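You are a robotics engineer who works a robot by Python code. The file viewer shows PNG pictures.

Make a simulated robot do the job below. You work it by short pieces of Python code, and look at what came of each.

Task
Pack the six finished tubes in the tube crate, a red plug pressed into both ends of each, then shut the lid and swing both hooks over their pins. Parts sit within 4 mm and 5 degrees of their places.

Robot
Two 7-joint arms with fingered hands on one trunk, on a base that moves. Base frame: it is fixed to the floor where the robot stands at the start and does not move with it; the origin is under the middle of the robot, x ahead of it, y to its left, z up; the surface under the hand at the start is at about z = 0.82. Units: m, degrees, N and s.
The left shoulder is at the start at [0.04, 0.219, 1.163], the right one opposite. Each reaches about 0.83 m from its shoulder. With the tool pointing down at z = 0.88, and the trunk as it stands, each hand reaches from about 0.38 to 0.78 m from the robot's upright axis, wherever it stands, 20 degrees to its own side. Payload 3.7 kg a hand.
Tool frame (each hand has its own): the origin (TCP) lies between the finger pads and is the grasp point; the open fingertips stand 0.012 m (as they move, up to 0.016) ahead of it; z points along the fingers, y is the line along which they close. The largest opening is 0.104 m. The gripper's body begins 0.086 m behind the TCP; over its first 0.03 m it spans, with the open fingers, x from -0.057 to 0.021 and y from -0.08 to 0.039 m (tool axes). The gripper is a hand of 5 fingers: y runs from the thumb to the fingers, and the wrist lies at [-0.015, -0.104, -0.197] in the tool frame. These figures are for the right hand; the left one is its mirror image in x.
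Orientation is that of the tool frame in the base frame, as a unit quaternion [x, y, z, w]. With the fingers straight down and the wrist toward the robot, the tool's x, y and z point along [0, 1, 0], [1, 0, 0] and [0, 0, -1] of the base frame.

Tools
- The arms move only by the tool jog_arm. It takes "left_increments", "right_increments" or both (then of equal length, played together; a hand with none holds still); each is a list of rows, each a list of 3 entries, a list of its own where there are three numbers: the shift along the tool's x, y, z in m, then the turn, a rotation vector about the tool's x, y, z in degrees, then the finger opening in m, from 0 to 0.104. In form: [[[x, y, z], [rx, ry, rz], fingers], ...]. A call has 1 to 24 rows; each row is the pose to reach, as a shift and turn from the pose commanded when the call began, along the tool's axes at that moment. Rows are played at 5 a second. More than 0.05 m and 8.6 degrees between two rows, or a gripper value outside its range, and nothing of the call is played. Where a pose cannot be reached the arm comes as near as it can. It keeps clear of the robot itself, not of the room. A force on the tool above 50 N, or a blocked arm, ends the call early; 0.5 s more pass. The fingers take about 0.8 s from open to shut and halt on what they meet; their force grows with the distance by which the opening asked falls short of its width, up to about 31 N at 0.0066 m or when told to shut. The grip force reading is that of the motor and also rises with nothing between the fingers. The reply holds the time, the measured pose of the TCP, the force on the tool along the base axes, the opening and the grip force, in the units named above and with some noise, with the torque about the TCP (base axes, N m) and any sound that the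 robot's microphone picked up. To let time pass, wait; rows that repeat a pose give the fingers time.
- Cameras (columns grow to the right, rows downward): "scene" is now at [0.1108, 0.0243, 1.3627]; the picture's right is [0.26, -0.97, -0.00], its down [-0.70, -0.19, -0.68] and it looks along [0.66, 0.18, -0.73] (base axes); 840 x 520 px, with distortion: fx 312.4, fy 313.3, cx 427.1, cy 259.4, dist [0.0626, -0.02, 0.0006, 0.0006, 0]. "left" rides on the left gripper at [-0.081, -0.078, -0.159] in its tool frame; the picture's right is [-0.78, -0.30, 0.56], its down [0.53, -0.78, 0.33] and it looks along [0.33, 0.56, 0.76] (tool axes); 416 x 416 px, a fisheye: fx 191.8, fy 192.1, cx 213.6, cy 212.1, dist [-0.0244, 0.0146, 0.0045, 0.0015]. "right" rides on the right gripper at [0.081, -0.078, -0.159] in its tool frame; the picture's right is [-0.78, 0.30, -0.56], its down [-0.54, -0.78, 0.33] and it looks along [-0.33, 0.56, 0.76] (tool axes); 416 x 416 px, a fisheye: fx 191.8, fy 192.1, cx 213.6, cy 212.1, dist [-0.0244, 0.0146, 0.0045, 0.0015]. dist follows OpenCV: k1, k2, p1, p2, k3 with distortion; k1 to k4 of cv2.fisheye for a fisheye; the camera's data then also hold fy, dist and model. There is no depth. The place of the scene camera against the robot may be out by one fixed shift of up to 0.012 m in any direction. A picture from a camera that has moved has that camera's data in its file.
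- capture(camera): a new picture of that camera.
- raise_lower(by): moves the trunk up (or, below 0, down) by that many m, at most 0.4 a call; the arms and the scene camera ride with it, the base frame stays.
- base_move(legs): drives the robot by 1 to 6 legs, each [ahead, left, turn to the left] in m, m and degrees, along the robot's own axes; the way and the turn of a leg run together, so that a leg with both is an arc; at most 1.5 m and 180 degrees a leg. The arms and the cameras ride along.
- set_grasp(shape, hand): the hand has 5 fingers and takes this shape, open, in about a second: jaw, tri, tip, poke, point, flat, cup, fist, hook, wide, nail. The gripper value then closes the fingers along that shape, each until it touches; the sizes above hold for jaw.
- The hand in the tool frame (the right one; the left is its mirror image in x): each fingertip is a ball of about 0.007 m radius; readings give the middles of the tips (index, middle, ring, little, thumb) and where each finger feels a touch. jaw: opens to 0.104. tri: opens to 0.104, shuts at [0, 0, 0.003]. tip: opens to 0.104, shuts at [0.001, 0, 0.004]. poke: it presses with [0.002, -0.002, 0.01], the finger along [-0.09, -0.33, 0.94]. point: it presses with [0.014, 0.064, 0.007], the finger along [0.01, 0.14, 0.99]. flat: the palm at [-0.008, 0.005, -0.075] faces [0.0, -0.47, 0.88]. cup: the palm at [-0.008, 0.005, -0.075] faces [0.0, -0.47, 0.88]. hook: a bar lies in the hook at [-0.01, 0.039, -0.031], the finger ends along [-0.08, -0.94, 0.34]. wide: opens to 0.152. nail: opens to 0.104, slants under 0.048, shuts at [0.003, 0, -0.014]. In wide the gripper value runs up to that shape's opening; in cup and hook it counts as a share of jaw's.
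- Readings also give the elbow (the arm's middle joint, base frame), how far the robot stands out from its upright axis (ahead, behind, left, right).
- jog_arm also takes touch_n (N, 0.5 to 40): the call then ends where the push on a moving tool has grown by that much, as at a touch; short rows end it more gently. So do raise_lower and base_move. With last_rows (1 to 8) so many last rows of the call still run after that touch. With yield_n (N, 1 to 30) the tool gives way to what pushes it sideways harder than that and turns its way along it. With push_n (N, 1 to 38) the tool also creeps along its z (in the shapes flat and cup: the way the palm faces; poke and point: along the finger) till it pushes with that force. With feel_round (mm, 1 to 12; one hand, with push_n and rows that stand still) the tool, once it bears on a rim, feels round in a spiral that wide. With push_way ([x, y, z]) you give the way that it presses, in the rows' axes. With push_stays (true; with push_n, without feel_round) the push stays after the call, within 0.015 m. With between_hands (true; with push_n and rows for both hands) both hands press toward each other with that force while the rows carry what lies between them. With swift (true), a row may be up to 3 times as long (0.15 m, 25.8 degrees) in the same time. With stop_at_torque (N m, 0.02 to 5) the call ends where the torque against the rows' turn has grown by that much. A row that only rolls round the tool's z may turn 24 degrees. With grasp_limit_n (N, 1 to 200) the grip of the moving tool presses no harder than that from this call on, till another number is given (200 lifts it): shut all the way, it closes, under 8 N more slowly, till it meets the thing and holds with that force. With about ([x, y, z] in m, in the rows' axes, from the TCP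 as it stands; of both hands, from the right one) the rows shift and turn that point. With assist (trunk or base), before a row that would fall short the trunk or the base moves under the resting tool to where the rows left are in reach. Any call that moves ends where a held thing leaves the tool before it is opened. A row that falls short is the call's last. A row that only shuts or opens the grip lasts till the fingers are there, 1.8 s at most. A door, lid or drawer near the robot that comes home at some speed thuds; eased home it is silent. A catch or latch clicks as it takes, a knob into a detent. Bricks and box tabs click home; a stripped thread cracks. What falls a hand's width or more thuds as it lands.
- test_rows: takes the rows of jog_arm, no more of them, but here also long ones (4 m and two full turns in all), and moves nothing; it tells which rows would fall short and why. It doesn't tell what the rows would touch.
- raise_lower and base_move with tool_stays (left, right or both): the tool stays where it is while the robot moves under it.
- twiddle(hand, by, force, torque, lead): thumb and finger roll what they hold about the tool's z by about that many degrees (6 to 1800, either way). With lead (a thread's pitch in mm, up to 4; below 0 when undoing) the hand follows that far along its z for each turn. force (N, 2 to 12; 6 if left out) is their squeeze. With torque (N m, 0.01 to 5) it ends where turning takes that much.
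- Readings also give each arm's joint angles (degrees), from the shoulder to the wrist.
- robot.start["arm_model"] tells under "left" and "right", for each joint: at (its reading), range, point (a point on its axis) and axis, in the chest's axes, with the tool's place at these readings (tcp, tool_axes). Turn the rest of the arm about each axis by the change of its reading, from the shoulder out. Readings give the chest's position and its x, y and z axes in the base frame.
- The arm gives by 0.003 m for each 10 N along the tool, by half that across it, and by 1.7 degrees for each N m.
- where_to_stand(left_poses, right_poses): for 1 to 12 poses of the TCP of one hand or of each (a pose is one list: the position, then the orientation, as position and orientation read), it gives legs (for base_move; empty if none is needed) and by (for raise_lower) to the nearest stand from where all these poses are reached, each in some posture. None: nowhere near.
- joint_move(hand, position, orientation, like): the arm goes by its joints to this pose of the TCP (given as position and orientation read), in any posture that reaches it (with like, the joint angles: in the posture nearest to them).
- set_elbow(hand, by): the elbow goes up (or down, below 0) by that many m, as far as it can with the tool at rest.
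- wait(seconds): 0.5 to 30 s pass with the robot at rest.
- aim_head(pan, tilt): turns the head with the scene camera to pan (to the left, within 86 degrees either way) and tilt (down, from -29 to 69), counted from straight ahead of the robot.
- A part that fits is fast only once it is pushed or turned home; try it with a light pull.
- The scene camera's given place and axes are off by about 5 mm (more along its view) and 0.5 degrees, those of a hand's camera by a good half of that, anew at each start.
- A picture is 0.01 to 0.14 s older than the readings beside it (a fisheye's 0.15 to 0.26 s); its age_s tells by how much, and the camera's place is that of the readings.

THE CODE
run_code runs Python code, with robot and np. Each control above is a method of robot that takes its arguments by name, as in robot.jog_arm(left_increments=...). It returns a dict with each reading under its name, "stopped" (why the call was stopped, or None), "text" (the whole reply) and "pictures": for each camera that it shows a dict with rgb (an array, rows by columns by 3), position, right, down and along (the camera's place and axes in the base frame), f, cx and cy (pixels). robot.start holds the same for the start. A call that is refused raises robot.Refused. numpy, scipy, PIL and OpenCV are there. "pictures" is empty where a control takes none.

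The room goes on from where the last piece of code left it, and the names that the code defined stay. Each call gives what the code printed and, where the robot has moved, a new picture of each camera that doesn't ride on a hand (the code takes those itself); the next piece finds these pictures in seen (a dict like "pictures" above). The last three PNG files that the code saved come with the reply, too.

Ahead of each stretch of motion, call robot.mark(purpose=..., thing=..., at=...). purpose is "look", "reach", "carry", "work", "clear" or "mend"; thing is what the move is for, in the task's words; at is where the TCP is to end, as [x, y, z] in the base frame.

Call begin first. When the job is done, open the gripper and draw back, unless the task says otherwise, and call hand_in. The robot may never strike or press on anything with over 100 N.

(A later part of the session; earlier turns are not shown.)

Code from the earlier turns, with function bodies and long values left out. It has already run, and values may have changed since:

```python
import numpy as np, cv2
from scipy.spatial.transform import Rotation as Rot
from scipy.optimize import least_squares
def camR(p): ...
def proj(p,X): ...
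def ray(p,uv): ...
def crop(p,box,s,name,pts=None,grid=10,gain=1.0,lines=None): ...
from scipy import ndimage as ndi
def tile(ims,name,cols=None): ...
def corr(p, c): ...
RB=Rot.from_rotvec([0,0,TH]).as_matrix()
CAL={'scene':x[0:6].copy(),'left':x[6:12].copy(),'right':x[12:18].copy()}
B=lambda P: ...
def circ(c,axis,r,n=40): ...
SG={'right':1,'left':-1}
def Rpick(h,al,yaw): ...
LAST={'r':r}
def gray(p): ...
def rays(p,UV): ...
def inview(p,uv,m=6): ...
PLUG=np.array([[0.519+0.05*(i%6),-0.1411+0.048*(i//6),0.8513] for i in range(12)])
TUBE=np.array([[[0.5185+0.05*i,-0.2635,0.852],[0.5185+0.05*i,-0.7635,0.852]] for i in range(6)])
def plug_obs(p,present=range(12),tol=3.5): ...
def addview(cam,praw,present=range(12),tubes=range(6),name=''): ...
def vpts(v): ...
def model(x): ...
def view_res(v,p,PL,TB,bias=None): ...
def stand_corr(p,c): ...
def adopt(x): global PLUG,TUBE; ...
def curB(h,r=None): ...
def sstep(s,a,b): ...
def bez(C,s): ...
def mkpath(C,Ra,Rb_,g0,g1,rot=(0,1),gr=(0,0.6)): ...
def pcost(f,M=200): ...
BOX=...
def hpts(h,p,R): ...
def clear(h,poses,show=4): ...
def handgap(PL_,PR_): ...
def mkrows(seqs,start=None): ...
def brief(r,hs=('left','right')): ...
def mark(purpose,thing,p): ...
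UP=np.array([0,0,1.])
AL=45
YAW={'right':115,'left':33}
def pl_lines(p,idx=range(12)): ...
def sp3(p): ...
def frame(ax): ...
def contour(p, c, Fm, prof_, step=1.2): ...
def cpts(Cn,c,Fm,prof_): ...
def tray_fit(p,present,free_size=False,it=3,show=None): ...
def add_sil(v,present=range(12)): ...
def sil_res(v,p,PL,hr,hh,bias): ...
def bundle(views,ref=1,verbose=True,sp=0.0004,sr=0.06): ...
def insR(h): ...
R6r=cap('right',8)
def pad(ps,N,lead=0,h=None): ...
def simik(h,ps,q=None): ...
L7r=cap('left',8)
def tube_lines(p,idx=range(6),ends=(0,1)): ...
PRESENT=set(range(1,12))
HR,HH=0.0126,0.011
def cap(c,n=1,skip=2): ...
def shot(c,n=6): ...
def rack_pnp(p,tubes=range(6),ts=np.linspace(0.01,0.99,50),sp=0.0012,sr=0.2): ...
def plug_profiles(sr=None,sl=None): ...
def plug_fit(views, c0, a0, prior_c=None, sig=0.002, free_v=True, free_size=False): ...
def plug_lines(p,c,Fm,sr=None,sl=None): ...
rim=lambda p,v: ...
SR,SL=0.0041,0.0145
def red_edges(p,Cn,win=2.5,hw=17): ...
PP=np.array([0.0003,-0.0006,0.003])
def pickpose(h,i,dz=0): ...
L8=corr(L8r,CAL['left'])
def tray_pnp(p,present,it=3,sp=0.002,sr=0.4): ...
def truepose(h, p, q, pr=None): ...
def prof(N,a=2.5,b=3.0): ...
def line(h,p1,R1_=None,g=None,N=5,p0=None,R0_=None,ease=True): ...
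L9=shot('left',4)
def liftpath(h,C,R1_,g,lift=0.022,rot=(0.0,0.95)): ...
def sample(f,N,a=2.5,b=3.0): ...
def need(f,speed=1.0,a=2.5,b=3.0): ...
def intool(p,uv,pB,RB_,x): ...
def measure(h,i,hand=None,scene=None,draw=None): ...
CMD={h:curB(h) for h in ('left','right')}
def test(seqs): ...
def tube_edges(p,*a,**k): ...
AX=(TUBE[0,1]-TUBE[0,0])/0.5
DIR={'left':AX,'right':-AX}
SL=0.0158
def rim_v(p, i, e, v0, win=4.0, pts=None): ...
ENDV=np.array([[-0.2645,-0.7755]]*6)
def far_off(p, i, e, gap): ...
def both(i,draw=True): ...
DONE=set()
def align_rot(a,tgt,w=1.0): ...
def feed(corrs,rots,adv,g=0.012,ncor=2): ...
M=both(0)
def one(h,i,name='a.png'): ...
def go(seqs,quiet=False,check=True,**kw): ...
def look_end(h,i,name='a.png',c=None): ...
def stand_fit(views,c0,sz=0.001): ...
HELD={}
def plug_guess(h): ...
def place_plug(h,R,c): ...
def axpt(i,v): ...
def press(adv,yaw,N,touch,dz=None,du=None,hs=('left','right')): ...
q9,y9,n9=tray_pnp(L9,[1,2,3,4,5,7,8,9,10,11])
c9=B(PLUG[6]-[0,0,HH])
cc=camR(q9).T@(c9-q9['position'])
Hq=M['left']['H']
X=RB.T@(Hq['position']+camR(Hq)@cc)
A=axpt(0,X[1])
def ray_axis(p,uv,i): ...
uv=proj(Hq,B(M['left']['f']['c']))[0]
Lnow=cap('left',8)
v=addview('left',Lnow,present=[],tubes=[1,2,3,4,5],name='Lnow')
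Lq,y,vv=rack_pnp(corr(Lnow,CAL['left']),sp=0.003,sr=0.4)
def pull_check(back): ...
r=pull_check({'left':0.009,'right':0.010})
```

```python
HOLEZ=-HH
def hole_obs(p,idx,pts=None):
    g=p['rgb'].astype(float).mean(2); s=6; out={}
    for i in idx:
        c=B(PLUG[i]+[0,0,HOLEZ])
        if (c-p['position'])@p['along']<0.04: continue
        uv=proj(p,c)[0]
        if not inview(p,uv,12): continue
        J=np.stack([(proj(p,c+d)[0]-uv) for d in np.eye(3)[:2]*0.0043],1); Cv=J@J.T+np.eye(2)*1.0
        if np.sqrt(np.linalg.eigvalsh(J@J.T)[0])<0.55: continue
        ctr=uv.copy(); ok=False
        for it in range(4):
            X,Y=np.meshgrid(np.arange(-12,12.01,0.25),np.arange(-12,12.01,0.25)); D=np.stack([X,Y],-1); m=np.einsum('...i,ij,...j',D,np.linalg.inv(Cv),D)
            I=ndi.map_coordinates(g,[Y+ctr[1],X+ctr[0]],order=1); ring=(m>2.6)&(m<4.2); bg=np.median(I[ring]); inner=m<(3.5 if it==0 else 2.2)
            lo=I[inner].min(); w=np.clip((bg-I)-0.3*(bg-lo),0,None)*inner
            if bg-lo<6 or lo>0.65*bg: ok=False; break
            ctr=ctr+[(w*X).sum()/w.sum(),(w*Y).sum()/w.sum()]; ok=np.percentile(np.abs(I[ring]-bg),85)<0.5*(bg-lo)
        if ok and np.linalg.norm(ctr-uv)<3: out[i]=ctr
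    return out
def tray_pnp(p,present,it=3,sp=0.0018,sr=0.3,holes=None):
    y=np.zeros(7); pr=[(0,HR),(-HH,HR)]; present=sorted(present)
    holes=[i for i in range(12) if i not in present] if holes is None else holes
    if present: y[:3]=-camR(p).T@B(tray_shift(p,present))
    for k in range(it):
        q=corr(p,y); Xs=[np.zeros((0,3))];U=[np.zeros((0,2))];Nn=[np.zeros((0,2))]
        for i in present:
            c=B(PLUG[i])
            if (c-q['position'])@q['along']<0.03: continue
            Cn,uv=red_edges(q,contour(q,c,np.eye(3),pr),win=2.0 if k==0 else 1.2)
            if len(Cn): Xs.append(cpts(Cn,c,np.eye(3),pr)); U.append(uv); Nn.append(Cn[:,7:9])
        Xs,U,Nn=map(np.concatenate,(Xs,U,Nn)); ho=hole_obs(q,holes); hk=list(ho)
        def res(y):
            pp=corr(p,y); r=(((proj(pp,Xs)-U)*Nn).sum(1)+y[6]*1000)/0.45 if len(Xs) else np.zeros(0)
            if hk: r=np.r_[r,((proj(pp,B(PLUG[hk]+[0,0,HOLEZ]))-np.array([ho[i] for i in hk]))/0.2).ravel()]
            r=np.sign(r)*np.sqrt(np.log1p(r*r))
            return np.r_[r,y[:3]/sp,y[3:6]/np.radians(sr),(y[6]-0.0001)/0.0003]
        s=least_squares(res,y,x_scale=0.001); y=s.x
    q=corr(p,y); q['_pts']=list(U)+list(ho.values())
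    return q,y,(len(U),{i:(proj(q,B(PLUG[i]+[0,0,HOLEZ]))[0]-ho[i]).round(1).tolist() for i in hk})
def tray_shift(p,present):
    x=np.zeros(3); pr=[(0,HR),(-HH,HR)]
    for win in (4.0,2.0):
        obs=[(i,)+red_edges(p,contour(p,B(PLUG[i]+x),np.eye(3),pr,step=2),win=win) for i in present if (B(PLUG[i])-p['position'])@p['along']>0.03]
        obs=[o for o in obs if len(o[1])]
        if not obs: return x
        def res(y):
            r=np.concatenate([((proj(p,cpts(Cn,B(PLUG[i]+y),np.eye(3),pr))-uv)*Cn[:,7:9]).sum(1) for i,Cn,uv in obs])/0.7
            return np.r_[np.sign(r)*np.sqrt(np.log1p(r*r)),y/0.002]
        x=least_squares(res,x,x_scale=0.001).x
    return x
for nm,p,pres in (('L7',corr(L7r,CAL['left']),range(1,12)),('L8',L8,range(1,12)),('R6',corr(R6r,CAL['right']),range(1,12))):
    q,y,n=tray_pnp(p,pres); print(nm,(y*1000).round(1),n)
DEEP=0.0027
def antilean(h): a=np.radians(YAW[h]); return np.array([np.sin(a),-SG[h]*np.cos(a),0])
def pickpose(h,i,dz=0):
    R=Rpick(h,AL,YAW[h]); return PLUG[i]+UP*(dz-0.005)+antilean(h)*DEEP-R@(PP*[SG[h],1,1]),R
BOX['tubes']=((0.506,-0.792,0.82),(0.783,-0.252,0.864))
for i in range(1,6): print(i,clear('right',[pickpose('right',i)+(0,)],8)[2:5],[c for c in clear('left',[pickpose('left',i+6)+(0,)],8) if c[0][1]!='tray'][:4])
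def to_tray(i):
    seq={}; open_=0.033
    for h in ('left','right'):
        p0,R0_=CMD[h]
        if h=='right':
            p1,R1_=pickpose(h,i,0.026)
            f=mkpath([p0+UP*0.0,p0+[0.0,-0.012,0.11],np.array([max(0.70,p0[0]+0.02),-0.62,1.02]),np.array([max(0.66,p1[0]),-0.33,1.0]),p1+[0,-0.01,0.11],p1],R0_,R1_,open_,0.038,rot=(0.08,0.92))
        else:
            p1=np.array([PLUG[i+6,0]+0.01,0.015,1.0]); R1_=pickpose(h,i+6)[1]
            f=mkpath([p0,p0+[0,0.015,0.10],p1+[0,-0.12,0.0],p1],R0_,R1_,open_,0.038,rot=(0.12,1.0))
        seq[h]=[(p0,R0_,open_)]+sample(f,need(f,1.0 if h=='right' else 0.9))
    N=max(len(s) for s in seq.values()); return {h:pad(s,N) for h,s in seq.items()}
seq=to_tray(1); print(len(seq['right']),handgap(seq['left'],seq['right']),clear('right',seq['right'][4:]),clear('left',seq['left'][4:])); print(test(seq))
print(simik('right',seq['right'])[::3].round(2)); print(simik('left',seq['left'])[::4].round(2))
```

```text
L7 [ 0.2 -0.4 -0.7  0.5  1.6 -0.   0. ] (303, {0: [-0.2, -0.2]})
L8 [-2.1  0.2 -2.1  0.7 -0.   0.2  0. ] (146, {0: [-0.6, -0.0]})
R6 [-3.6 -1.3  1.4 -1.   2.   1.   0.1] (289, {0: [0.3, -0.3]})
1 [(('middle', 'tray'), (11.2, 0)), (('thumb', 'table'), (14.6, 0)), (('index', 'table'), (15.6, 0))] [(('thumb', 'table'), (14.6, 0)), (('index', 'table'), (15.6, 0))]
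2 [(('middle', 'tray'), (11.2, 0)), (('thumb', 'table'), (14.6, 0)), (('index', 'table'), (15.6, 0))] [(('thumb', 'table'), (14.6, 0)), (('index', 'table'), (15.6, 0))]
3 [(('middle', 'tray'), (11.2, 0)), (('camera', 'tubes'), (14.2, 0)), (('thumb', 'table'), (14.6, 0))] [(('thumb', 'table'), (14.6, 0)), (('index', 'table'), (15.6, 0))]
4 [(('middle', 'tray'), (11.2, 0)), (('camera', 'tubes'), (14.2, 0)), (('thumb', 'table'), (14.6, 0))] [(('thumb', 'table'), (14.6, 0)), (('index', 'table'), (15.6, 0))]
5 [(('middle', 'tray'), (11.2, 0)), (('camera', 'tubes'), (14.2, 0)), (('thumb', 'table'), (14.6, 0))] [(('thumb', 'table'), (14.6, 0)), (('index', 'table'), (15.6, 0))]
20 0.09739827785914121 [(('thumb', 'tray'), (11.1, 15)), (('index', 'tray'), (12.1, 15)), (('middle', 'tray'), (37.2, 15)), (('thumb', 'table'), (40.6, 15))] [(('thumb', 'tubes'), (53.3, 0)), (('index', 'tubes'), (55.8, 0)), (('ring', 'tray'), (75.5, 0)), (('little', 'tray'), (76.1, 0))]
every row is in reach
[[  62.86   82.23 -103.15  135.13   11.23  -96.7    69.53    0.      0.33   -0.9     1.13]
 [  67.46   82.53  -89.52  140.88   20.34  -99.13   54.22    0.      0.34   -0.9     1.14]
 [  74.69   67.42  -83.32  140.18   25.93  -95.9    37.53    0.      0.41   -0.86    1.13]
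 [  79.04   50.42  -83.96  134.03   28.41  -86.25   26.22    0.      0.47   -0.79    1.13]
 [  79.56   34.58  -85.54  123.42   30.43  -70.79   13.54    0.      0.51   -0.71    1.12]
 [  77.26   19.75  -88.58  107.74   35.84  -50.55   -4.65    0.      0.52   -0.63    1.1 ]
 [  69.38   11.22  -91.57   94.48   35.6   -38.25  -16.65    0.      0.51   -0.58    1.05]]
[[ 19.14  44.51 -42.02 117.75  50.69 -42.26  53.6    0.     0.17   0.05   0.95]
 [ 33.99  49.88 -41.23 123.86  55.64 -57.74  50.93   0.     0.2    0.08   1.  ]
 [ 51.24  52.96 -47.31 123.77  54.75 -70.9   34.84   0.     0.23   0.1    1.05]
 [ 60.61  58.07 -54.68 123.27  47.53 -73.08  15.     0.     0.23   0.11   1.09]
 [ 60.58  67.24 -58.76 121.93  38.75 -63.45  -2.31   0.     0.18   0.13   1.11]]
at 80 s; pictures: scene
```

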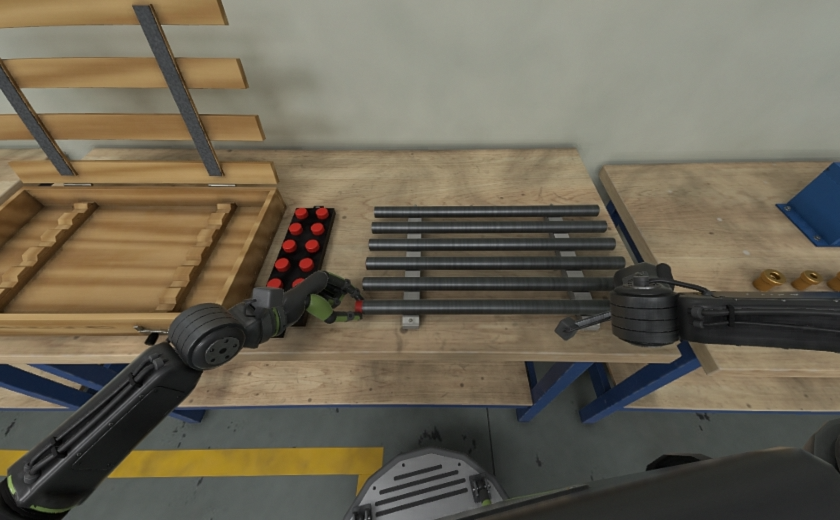

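```python
def hand_true(h,present=None):
    p=shot(h,6); q,y,n=tray_pnp(p,PRESENT if present is None else present); tp=truepose(h,p,q); return q,tp,n
def pinch_state(h,i,tp):
    tips=tp[0]+np.array(LAST['r'][h+'_fingertips'])[[0,4]]@tp[1].T; d=tp[0]+tp[1]@(PP*[SG[h],1,1])-PLUG[i]
    return f"deep {d@antilean(h)*1000:.1f} side {d@tp[1][:,1]*1000:.1f} below top {-d[2]*1000:.1f} rot {np.degrees(Rot.from_matrix(tp[1]@Rpick(h,AL,YAW[h]).T).as_rotvec()).round(1)}"
def pick_img(h,q,name='a.png'):
    u,v_=proj(q,B(curB(h)[0]))[0]; return crop(q,(u-70,v_-70,u+70,v_+60),6,name,gain=1.7,pts=q['_pts'],grid=20)
def descend(h,i):
    q,tp,n=hand_true(h); print('above:',n,pinch_state(h,i,tp),'true-read',((tp[0]-curB(h)[0])*1000).round(1),'true-cmd',((tp[0]-CMD[h][0])*1000).round(1))
    CMD[h]=(tp[0],tp[1]); p1,R1_=pickpose(h,i)
    mark('reach','red plug',p1)
    r=go({h:sample(mkpath([tp[0],p1+UP*0.016,p1],tp[1],R1_,0.038,0.036),5,1.3,1.8)})
    q,tp,n=hand_true(h); print('down:',n,pinch_state(h,i,tp)); return q,tp
mark('reach','red plug',pickpose('right',1)[0])
r=go(seq)
q,tp=descend('right',1); pick_img('right',q)
```

```text
L p[0.5795 0.0138 1.0001] F[ 0.3 -0.8  0.3] T[-0.03  0.01  0.  ] gap 0.0402 gf 0.1 elbow[0.18 0.13 1.09] q[ 57  66 -52 122  40 -66  -4]
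  R p[ 0.564  -0.1414  0.8763] F[-0.  -0.2  0.1] T[0.03 0.   0.01] gap 0.0352 gf 0.0 elbow[ 0.52 -0.58  1.09] q[  79   10 -102   97   32  -34   -2]
  t 85.8 chest z 1.1608 stopped: None ["left joints allow a turn about the tool's z of: [210.0, -180.0]", "right joints allow a turn about the tool's z of: [90.0, -20.0]"]
above: (321, {0: [0.2, -0.0], 6: [0.3, -0.1]}) deep -1.7 side 3.3 below top -21.6 rot [0.2 0.4 0.1] true-read [ 0.3 -0.3  0.5] true-cmd [-5.3  1.   0.7]
  R p[ 0.5696 -0.1422  0.85  ] F[-0.6 -0.1  0. ] T[0.   0.01 0.02] gap 0.0336 gf 0.1 elbow[ 0.52 -0.58  1.08] q[  75   10 -102   93   29  -32   -2]
  t 86.9 chest z 1.1608 stopped: None ["right joints allow a turn about the tool's z of: [80.0, -20.0]"]
down: (192, {0: [0.5, -0.1], 6: [0.5, -0.1]}) deep 2.5 side 0.6 below top 4.2 rot [ 0.1 -0.1  0.1]
at 87 s; pictures: scene, a.png
```

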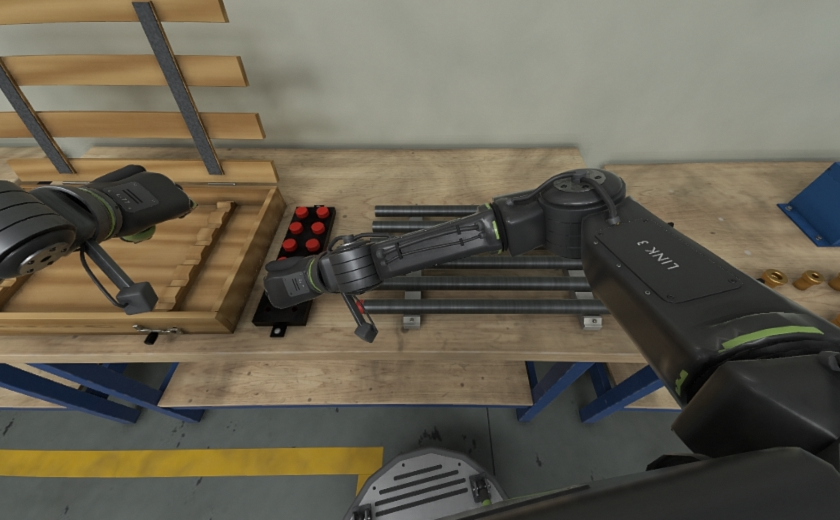

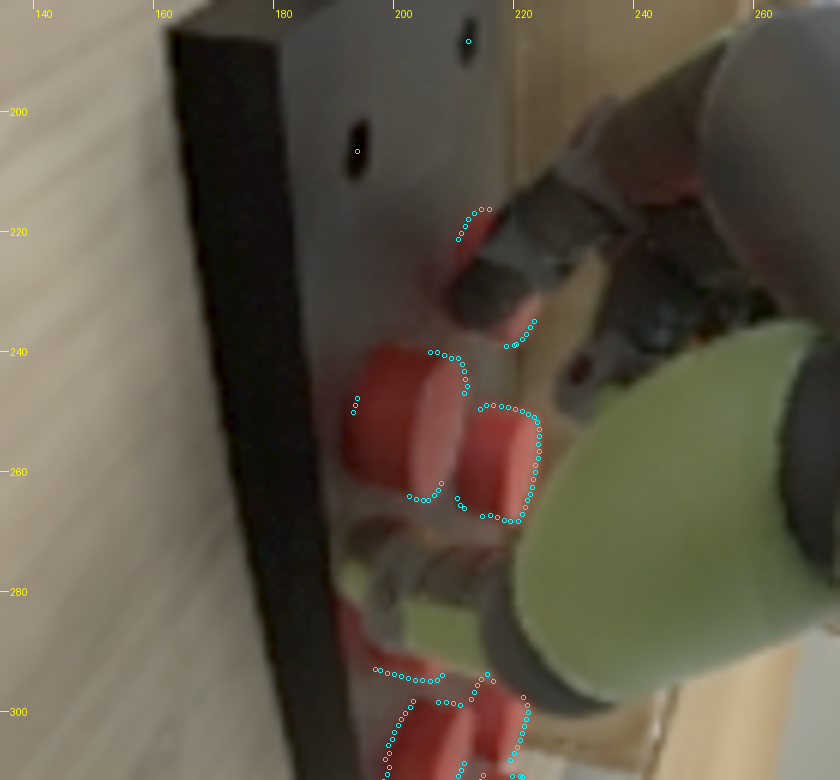

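```python
HELDC={}
def rebase(h,tp,w=0.4):
    p0,R0_=CMD[h]; CMD[h]=(tp[0].copy(),Rot.from_rotvec(Rot.from_matrix(tp[1]@R0_.T).as_rotvec()*w).as_matrix()@R0_)
def descend(h,i):
    q,tp,n=hand_true(h); print('above:',n,pinch_state(h,i,tp),'true-read',((tp[0]-curB(h)[0])*1000).round(1),'true-cmd',((tp[0]-CMD[h][0])*1000).round(1))
    rebase(h,tp); p1,R1_=pickpose(h,i)
    mark('reach','red plug',p1)
    r=go({h:sample(mkpath([tp[0],p1+UP*0.016,p1],CMD[h][1],R1_,0.038,0.036),5,1.3,1.8)})
    q,tp,n=hand_true(h); print('down:',n,pinch_state(h,i,tp)); return q,tp
def grip(h,i,tp,lim=14):
    p1,R1_=pickpose(h,i); d=p1-tp[0]-[0,0,0.0004]; d=np.clip(d,-0.004,0.004)*0.8; p0,R0_=CMD[h]
    r=go({h:[(p0+d,R0_,0.028),(p0+d,R0_,0.012),(p0+d,R0_,0.012)]},grasp_limit_n=lim)
    p=shot(h,6); q,y,n=tray_pnp(p,PRESENT); tp=truepose(h,p,q); print('shut:',n,pinch_state(h,i,tp),r[h+'_fingertips'][::4])
    c=PLUG[i]-[0,0,HH]; HELDC[h]=camR(q).T@(B(c)-q['position']); HELD[h]=(tp[1].T@(c-tp[0]),tp[1].T@UP*-1); print(HELDC[h],np.linalg.norm(HELDC[h]),HELD[h])
    rebase(h,tp,0); PRESENT.discard(i); return q
q=grip('right',1,tp); pick_img('right',q)
def to_end(h,i,gap=0.025):
    p0,R0_=CMD[h]; e=0 if h=='left' else 1; R1_=insR(h)
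    R1_=Rot.from_rotvec(align_rot(R1_@HELD[h][1],DIR[h])).as_matrix()@R1_
    p1=place_plug(h,R1_,axpt(i,ENDV[i,e])-DIR[h]*gap)
    pre=[(p0+UP*d,R0_,0.012) for d in (0.003,0.011,0.022)]; a=p0+UP*0.022
    if h=='right': f=mkpath([a,a+[0.02,-0.02,0.11],np.array([max(0.70,p1[0]+0.02),-0.47,1.0]),p1+[0.02 if i<2 else 0,-0.03,0.13],p1],R0_,R1_,0.012,0.012,rot=(0.03,0.92))
    else: f=mkpath([a,a+[0,0,0.075],p1+[0,0.0,0.10],p1],R0_,R1_,0.012,0.012,rot=(0.05,0.85))
    return pre+sample(f,need(f,1.0,1.5),1.5)
def right_out_left_in(i):
    psR=to_end('right',i); p0,R0_=CMD['left']; p1,R1_=pickpose('left',i+6,0.026)
    f=mkpath([p0,p1+[0,0.0,0.10],p1],R0_,R1_,0.038,0.038); N=len(psR); n=need(f,0.45); lead=min(9,N-n)
    psL=[(p0,R0_,0.038)]*lead+sample(f,N-lead)
    return {'right':psR,'left':psL}
ENDV[1:]=[-0.2640,-0.7757]
seq=right_out_left_in(1); print(len(seq['right']),handgap(seq['left'],seq['right']),clear('right',seq['right'][3:]),clear('left',seq['left'])); print(test(seq))
```

```text
R p[ 0.568  -0.1438  0.8491] F[ 1.1 -0.3 -0.4] T[-0.01  0.01 -0.03] gap 0.0233 gf 8.9 elbow[ 0.52 -0.58  1.08] q[  75   10 -103   93   29  -32   -2]
  t 88.2 chest z 1.1608 stopped: None ['left_mean force: [0.13, -0.24, -0.28]', 'right_mean force: [-0.15, -0.59, 0.31]', 'right_touch: [[0.0006, 0.0119, 0.0035], -, -, -, [0.001, -0.0135, 0.003]]', "right joints allow a turn about the tool's z of: [80.0, -20.0]"]
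shut: (171, {0: [0.9, -0.4], 6: [0.7, -0.1]}) deep 1.0 side -0.4 below top 4.2 rot [ 0.2 -0.1  0.1] [[0.0004, 0.016, 0.0038], [0.0, -0.0183, 0.0033]]
[-0.014   0.039   0.1925] 0.19691478997130854 (array([ 0.0058, -0.0003,  0.0071]), array([ 0.7094, -0.0028,  0.7048]))
23 0.1016483916569332 [(('thumb', 'tubes'), (5.3, 19)), (('index', 'tubes'), (6.3, 19)), (('thumb', 'table'), (16.7, 19)), (('index', 'table'), (17.7, 19))] [(('thumb', 'tray'), (11.1, 22)), (('index', 'tray'), (12.1, 22)), (('thumb', 'crateR'), (33.8, 19)), (('middle', 'tray'), (37.2, 22))]
every row is in reach
at 88 s; pictures: scene, a.png
```

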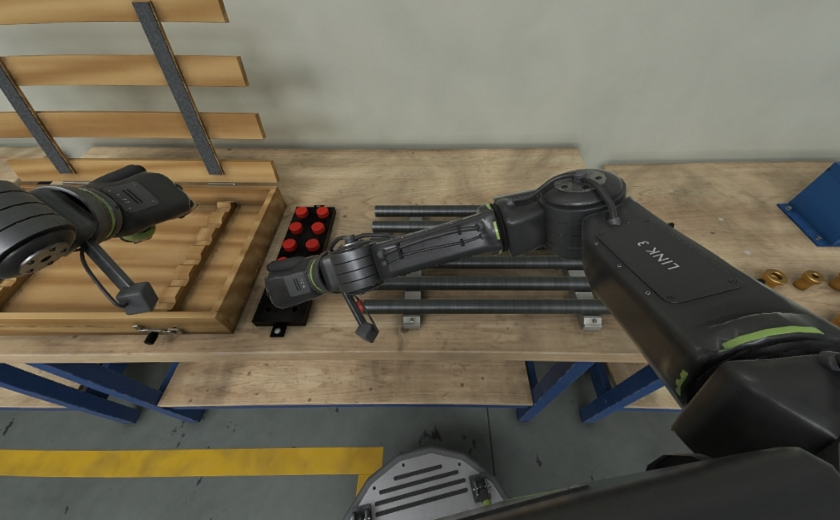

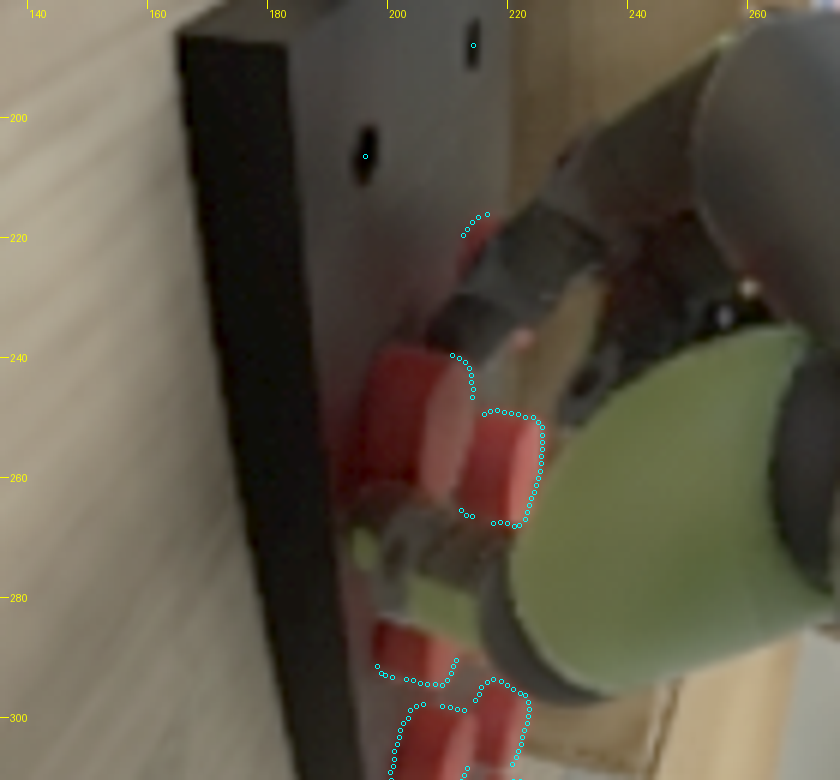

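```python
p=shot('right',6); q,y,n=tray_pnp(p,PRESENT|{1}); tp=truepose('right',p,q); print(n,y,pinch_state('right',1,tp))
r=LAST['r']; print(r['right_fingertips'],r['right_finger_gap'],r['right_finger_force'])
u,v=proj(q,B(PLUG[1]))[0]
ims=[crop(q,(u-45,v-40,u+45,v+40),10,None,gain=1.4)]
S=shot('scene',6); u,v=proj(S,B(PLUG[1]))[0]; ims.append(crop(S,(u-30,v-27,u+30,v+27),15,None,gain=1.3))
tile(ims,'a.png',2)
```

```text
(166, {0: [0.9, -0.5], 6: [0.7, -0.1]}) [ 0.0014  0.0004 -0.0005 -0.0003  0.0021  0.0012  0.0001] deep 0.9 side -0.4 below top 4.1 rot [ 0.2 -0.1  0.2]
[[0.0004, 0.016, 0.0038], [-0.0083, -0.0035, -0.0532], [-0.0251, -0.0066, -0.0595], [-0.0372, -0.0081, -0.0661], [0.0, -0.0183, 0.0033]] 0.0233 8.9
at 88 s; pictures: a.png
```

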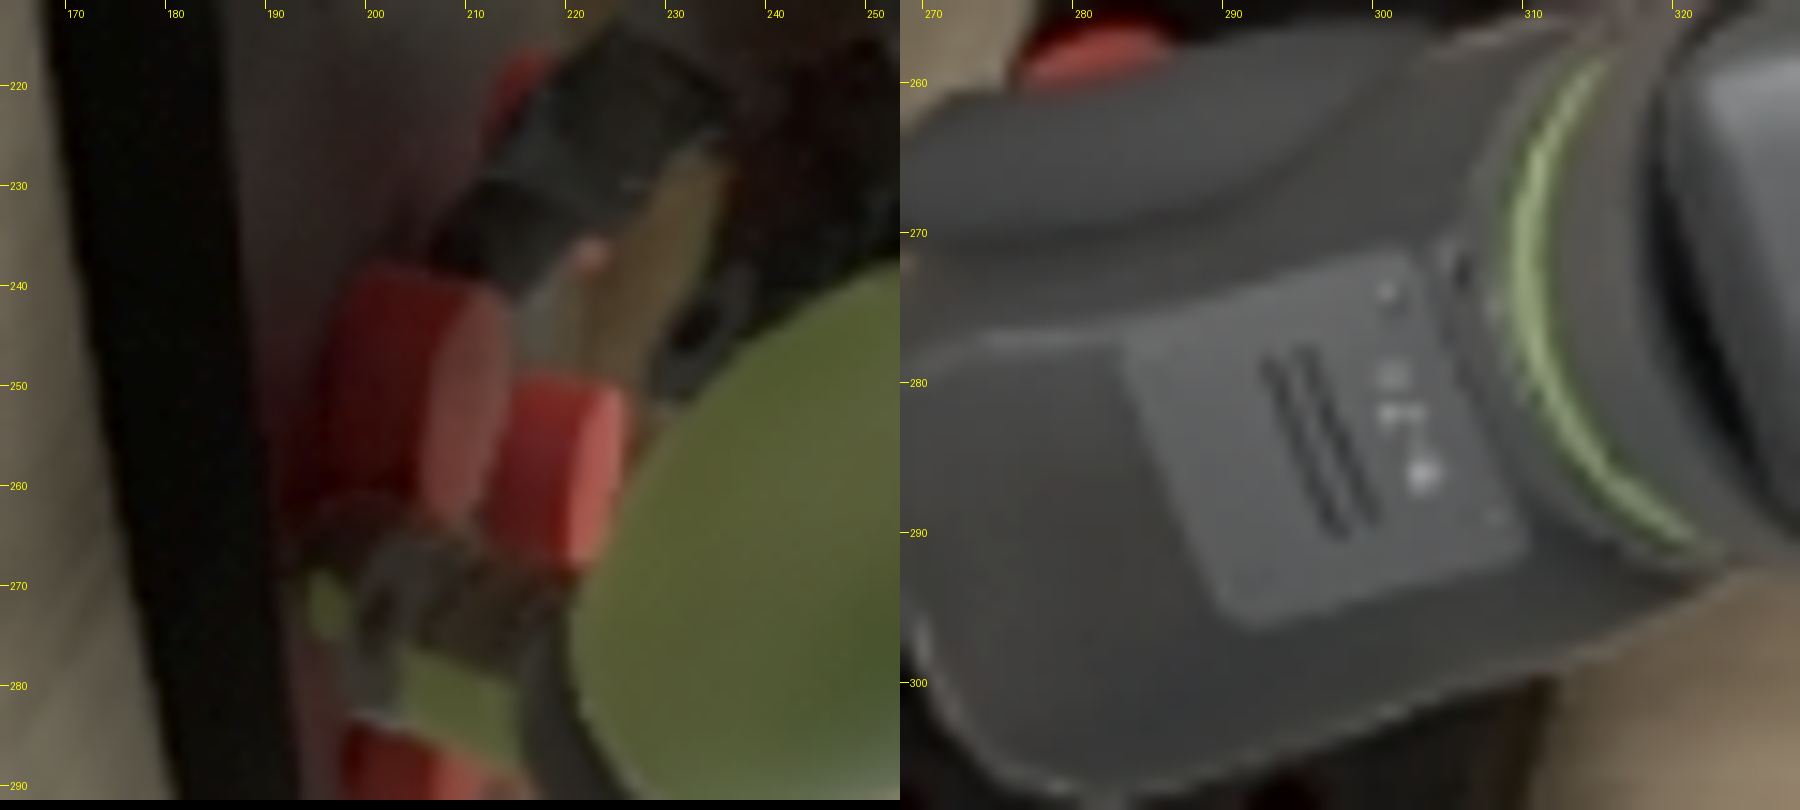

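```python
PICK={'right':p}
seq=right_out_left_in(1)
mark('carry','red plug',seq['right'][-1][0]); r=go(seq)
print(r['right_fingertips'][::4])
Hq,Sq=look_end('right',1)
```

```text
R p[ 0.5771 -0.809   0.8519] F[0.2 0.2 0.1] T[ 0.01 -0.    0.  ] gap 0.0211 gf 13.8 elbow[ 0.23 -0.92  1.14] q[  98  103 -130   87  164  -39  -43]
  L p[ 0.57   -0.0971  0.8783] F[-0.7 -0.1  0.4] T[-0.01  0.    0.02] gap 0.0402 gf 0.1 elbow[0.23 0.09 1.01] q[ 43  50 -64 125   9 -72  11]
  t 94.1 chest z 1.1615 stopped: None ['right_touch: [[0.0012, 0.011, 0.0041], -, -, -, [0.0004, -0.0143, 0.0028]]', "left joints allow a turn about the tool's z of: [230.0, -140.0]", "right joints allow a turn about the tool's z of: [170.0, -10.0]"]
[[0.0011, 0.015, 0.0029], [0.0012, -0.0189, 0.0033]]
at 94 s; pictures: scene, a.png
```

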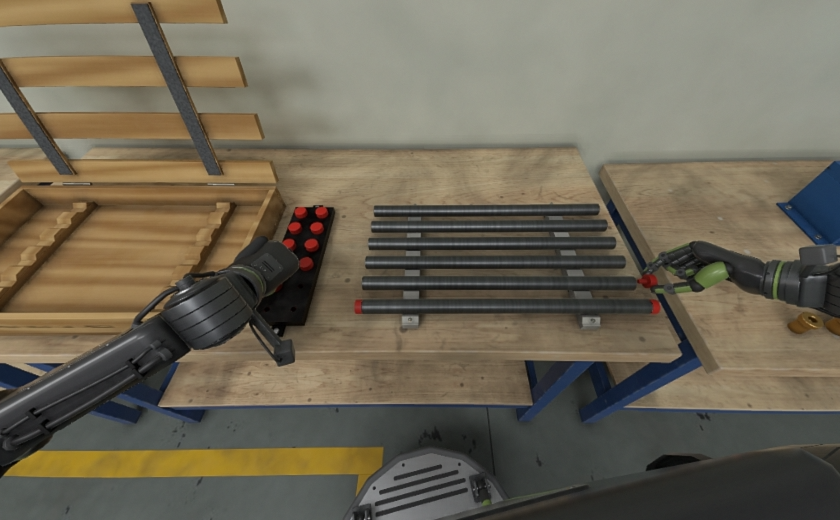

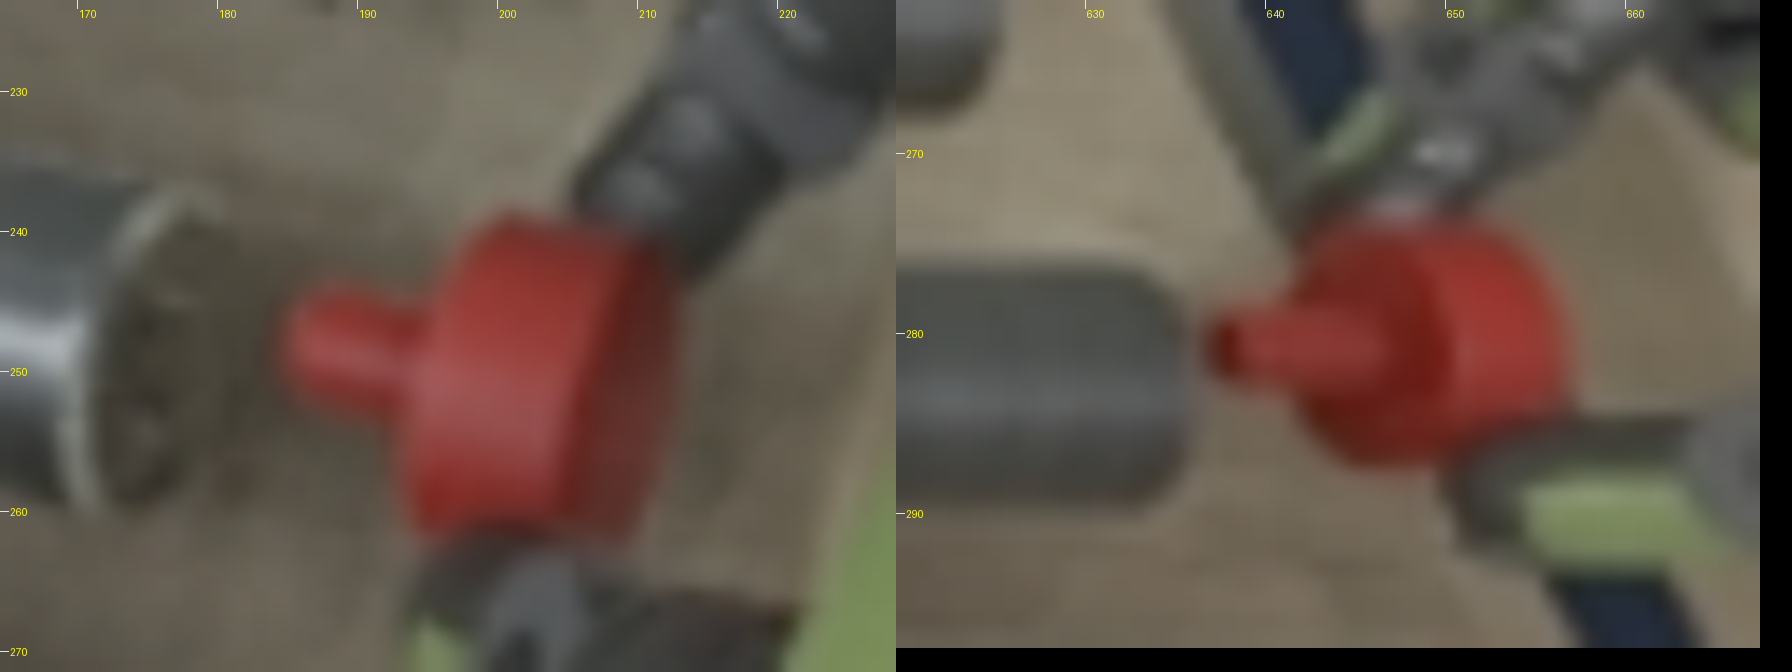

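```python
q,tp=descend('left',7); pick_img('left',q)
```

```text
above: (254, {0: [-0.1, -0.1], 1: [-0.2, -0.1], 6: [0.1, 0.3]}) deep 0.8 side 2.1 below top -24.3 rot [-0.7  0.3 -0.3] true-read [ 0.5 -0.8  1.2] true-cmd [ 0.7 -2.7  3.3]
  L p[ 0.5696 -0.0943  0.85  ] F[-0.3 -0.6  1.4] T[-0.02  0.    0.01] gap 0.0343 gf 0.1 elbow[0.22 0.08 1.  ] q[ 40  49 -65 122   4 -69  13]
  t 95.5 chest z 1.1615 stopped: None ['right_touch: [[0.0009, 0.0119, 0.0041], -, -, -, [0.0012, -0.0138, 0.0032]]', "left joints allow a turn about the tool's z of: [230.0, -150.0]"]
down: (119, {0: [-0.2, -0.1], 1: [-0.2, -0.0], 6: [-0.1, 0.5]}) deep 3.0 side -1.7 below top 4.8 rot [-0.3  0.1  0. ]
at 95 s; pictures: scene, a.png
```

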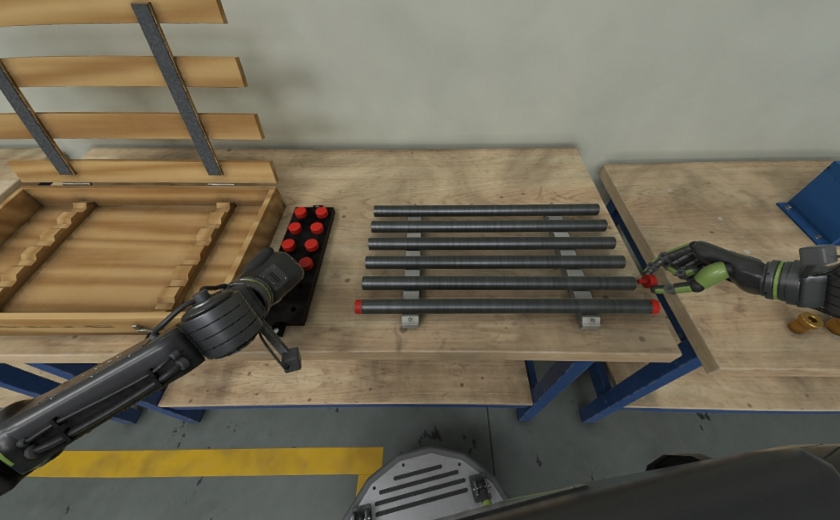

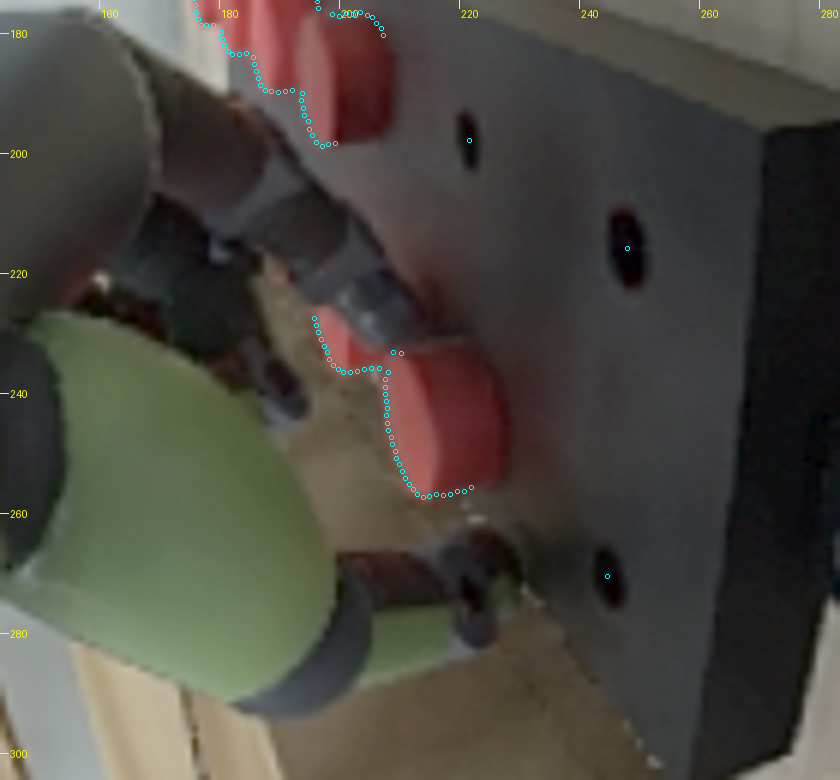

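```python
q=grip('left',7,tp); pick_img('left',q); PICK['left']=q
ps=to_end('left',1); print(test({'left':ps}))
```

```text
L p[ 0.5698 -0.0954  0.8492] F[1.2 0.2 1.5] T[-0.01 -0.03 -0.01] gap 0.0231 gf 6.5 elbow[0.22 0.07 1.  ] q[ 40  49 -65 122   4 -69  13]
  t 97.0 chest z 1.1616 stopped: None ['left_mean force: [0.99, 0.22, 0.55]', 'left_touch: [[-0.0024, 0.0134, 0.0037], -, -, -, [-0.0006, -0.0118, 0.0025]]', 'right_mean force: [-0.16, 0.37, -0.33]', 'right_touch: [[0.0012, 0.0107, 0.0038], -, -, -, [0.0008, -0.0144, 0.0032]]', "left joints allow a turn about the tool's z of: [230.0, -150.0]"]
shut: (118, {0: [-0.1, 0.1], 1: [-0.2, 0.4], 6: [-0.3, 1.7]}) deep 3.4 side 0.7 below top 6.4 rot [-0.4 -0.  -0.1] [[-0.0008, 0.0167, 0.0035], [-0.0001, -0.0178, 0.0012]]
[0.0084 0.0331 0.191 ] 0.19404773597235891 (array([-0.006 , -0.0013,  0.0039]), array([-0.7035, -0.0039,  0.7107]))
every row is in reach
at 97 s; pictures: scene, a.png
```

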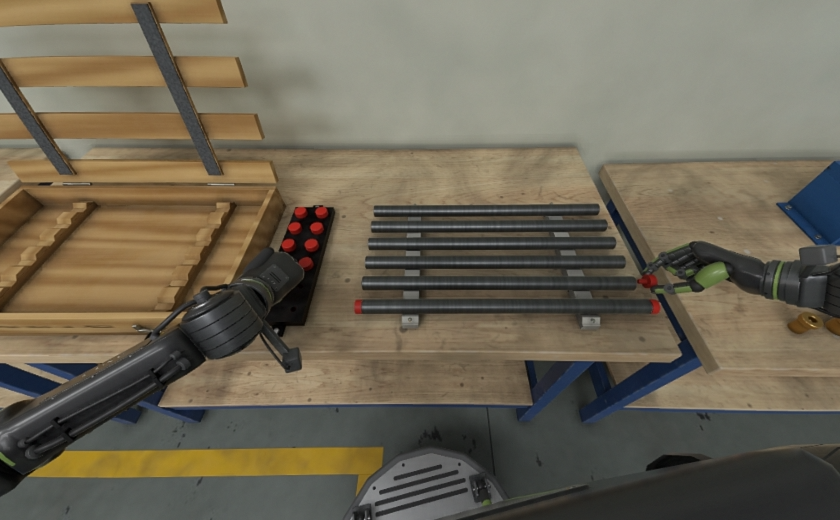

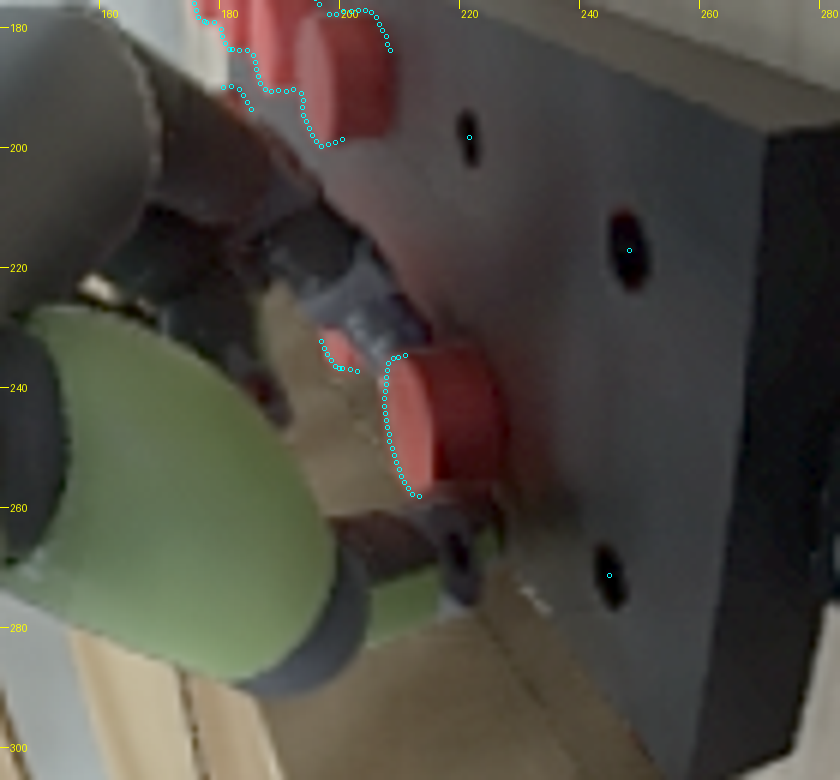

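```python
mark('carry','red plug',ps[-1][0]); r=go({'left':ps})
def plug_fit2(Hq,c0,a0,sd=0.0004,sl=0.003):
    # single hand view; depth along the line of sight is held by a tight prior
    F0=frame(a0); x=np.zeros(5); los=c0-RB.T@Hq['position']; los/=np.linalg.norm(los)
    pose=lambda x:(B(c0+x[:3]),RB@F0@Rot.from_rotvec([x[3]*50,x[4]*50,0]).as_matrix())
    prs=plug_profiles(SR,SL)
    for it in range(4):
        obs=[]; c,Fm=pose(x)
        for k,pr in enumerate(prs):
            Cn,uv=red_edges(Hq,contour(Hq,c,Fm,pr,step=0.8),win=[4,2.5,1.5,1.2][it])
            if len(Cn): obs.append((k,Cn,uv))
        def res(x):
            r=[]; c,Fm=pose(x)
            for k,Cn,uv in obs: r+=list((((proj(Hq,cpts(Cn,c,Fm,prs[k]))-uv)*Cn[:,7:9]).sum(1)+0.1)/(0.35 if it>1 else 0.8))
            r=np.array(r); r=np.sign(r)*np.sqrt(np.log1p(r*r))
            return np.r_[r,x[:3]/sl,(x[:3]@los)/(sd*0.1),x[3:5]*50/0.05]
        x=least_squares(res,x,x_scale=0.001).x
    c,Fm=pose(x); return dict(c=RB.T@c,a=RB.T@Fm[:,2],x=x,pose=(c,Fm),n=sum(len(o[1]) for o in obs))
def measure(i,draw=True,hs=('left','right')):
    out={}; ims=[]; A,Bp=TUBE[i]; off=lambda c:(c-(A+AX*((c-A)@AX)))[[0,2]]*1000
    S=shot('scene',4); Sq=rack_pnp(S)[0]
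    for h in hs:
        e=0 if h=='left' else 1; sg=1-2*e; p=shot(h,6); Hq,y,v=rack_pnp(p); ne=sum(len(t[0]) for t in v['tube'].values())
        tp=truepose(h,p,Hq); c0=RB.T@(Hq['position']+camR(Hq)@HELDC[h]); a0=tp[1]@HELD[h][1]
        f=plug_fit2(Hq,c0,a0); face=rim_v(Hq,i,e,ENDV[i,e]); face=face if np.isfinite(face) else ENDV[i,e]
        gap=(f['c'][1]-face)*sg; tip=f['c']+f['a']*0.012
        print(f"{h}: edges {ne} y {(y[:3]*1000).round(1)} held {off(c0).round(1)} tip {off(c0+a0*0.012).round(1)} ax {np.degrees(a0[[0,2]]).round(1)} | fit head {off(f['c']).round(1)} tip {off(tip).round(1)} ax {np.degrees(f['a'][[0,2]]).round(1)} shift {(f['x'][:3]*1000).round(1)} | face {face:.4f} gap {gap*1000:.1f} n {f['n']}")
        out[h]=dict(f=f,gap=gap,face=face,tip=off(tip),head=off(f['c']),H=Hq,a0=a0,c0=c0,tp=tp)
        for p_,w,s in ((Hq,32,12),(Sq,24,16)):
            u,v_=proj(p_,f['pose'][0])[0]
            ims.append(crop(p_,(u-w,v_-w*0.75,u+w,v_+w*0.75),s,None,gain=1.4,lines=plug_lines(p_,*f['pose'])+[proj(p_,B(circ(axpt(i,face),[0,1,0],rr))) for rr in (0.0119,0.0043)]))
    if draw: tile(ims,'a.png',2)
    return out
m=measure(1)
```

```text
L p[ 0.5712 -0.2343  0.8499] F[-0.5 -0.7  0.4] T[-0.   -0.02 -0.01] gap 0.024 gf 6.1 elbow[0.2  0.04 0.94] q[ 25  40 -38 106  65 -46  37]
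  t 101.0 chest z 1.1637 stopped: None ['left_touch: [[-0.0011, 0.0117, 0.0024], -, -, -, [0.0003, -0.0127, 0.0025]]', 'right_touch: [[0.0007, 0.0108, 0.0033], -, -, -, [0.0017, -0.0141, 0.0031]]', "left joints allow a turn about the tool's z of: [170.0, -150.0]"]
left: edges 149 y [-0.1  0.6  0.2] held [0.4 2.1] tip [0.3 2.2] ax [-0.1  0.4] | fit head [0.  2.1] tip [0.2 1.8] ax [ 1.1 -1.4] shift [-0.3 -0.4 -0. ] | face -0.2626 gap 19.6 n 98
right: edges 146 y [-0.4 -1.3 -2.2] held [3.9 1.7] tip [3.9 1.6] ax [-0.2 -0.4] | fit head [3.  1.7] tip [3.4 1.3] ax [ 1.5 -1.8] shift [-0.9  0.9 -0. ] | face -0.7763 gap 23.9 n 92
at 101 s; pictures: scene, a.png
```

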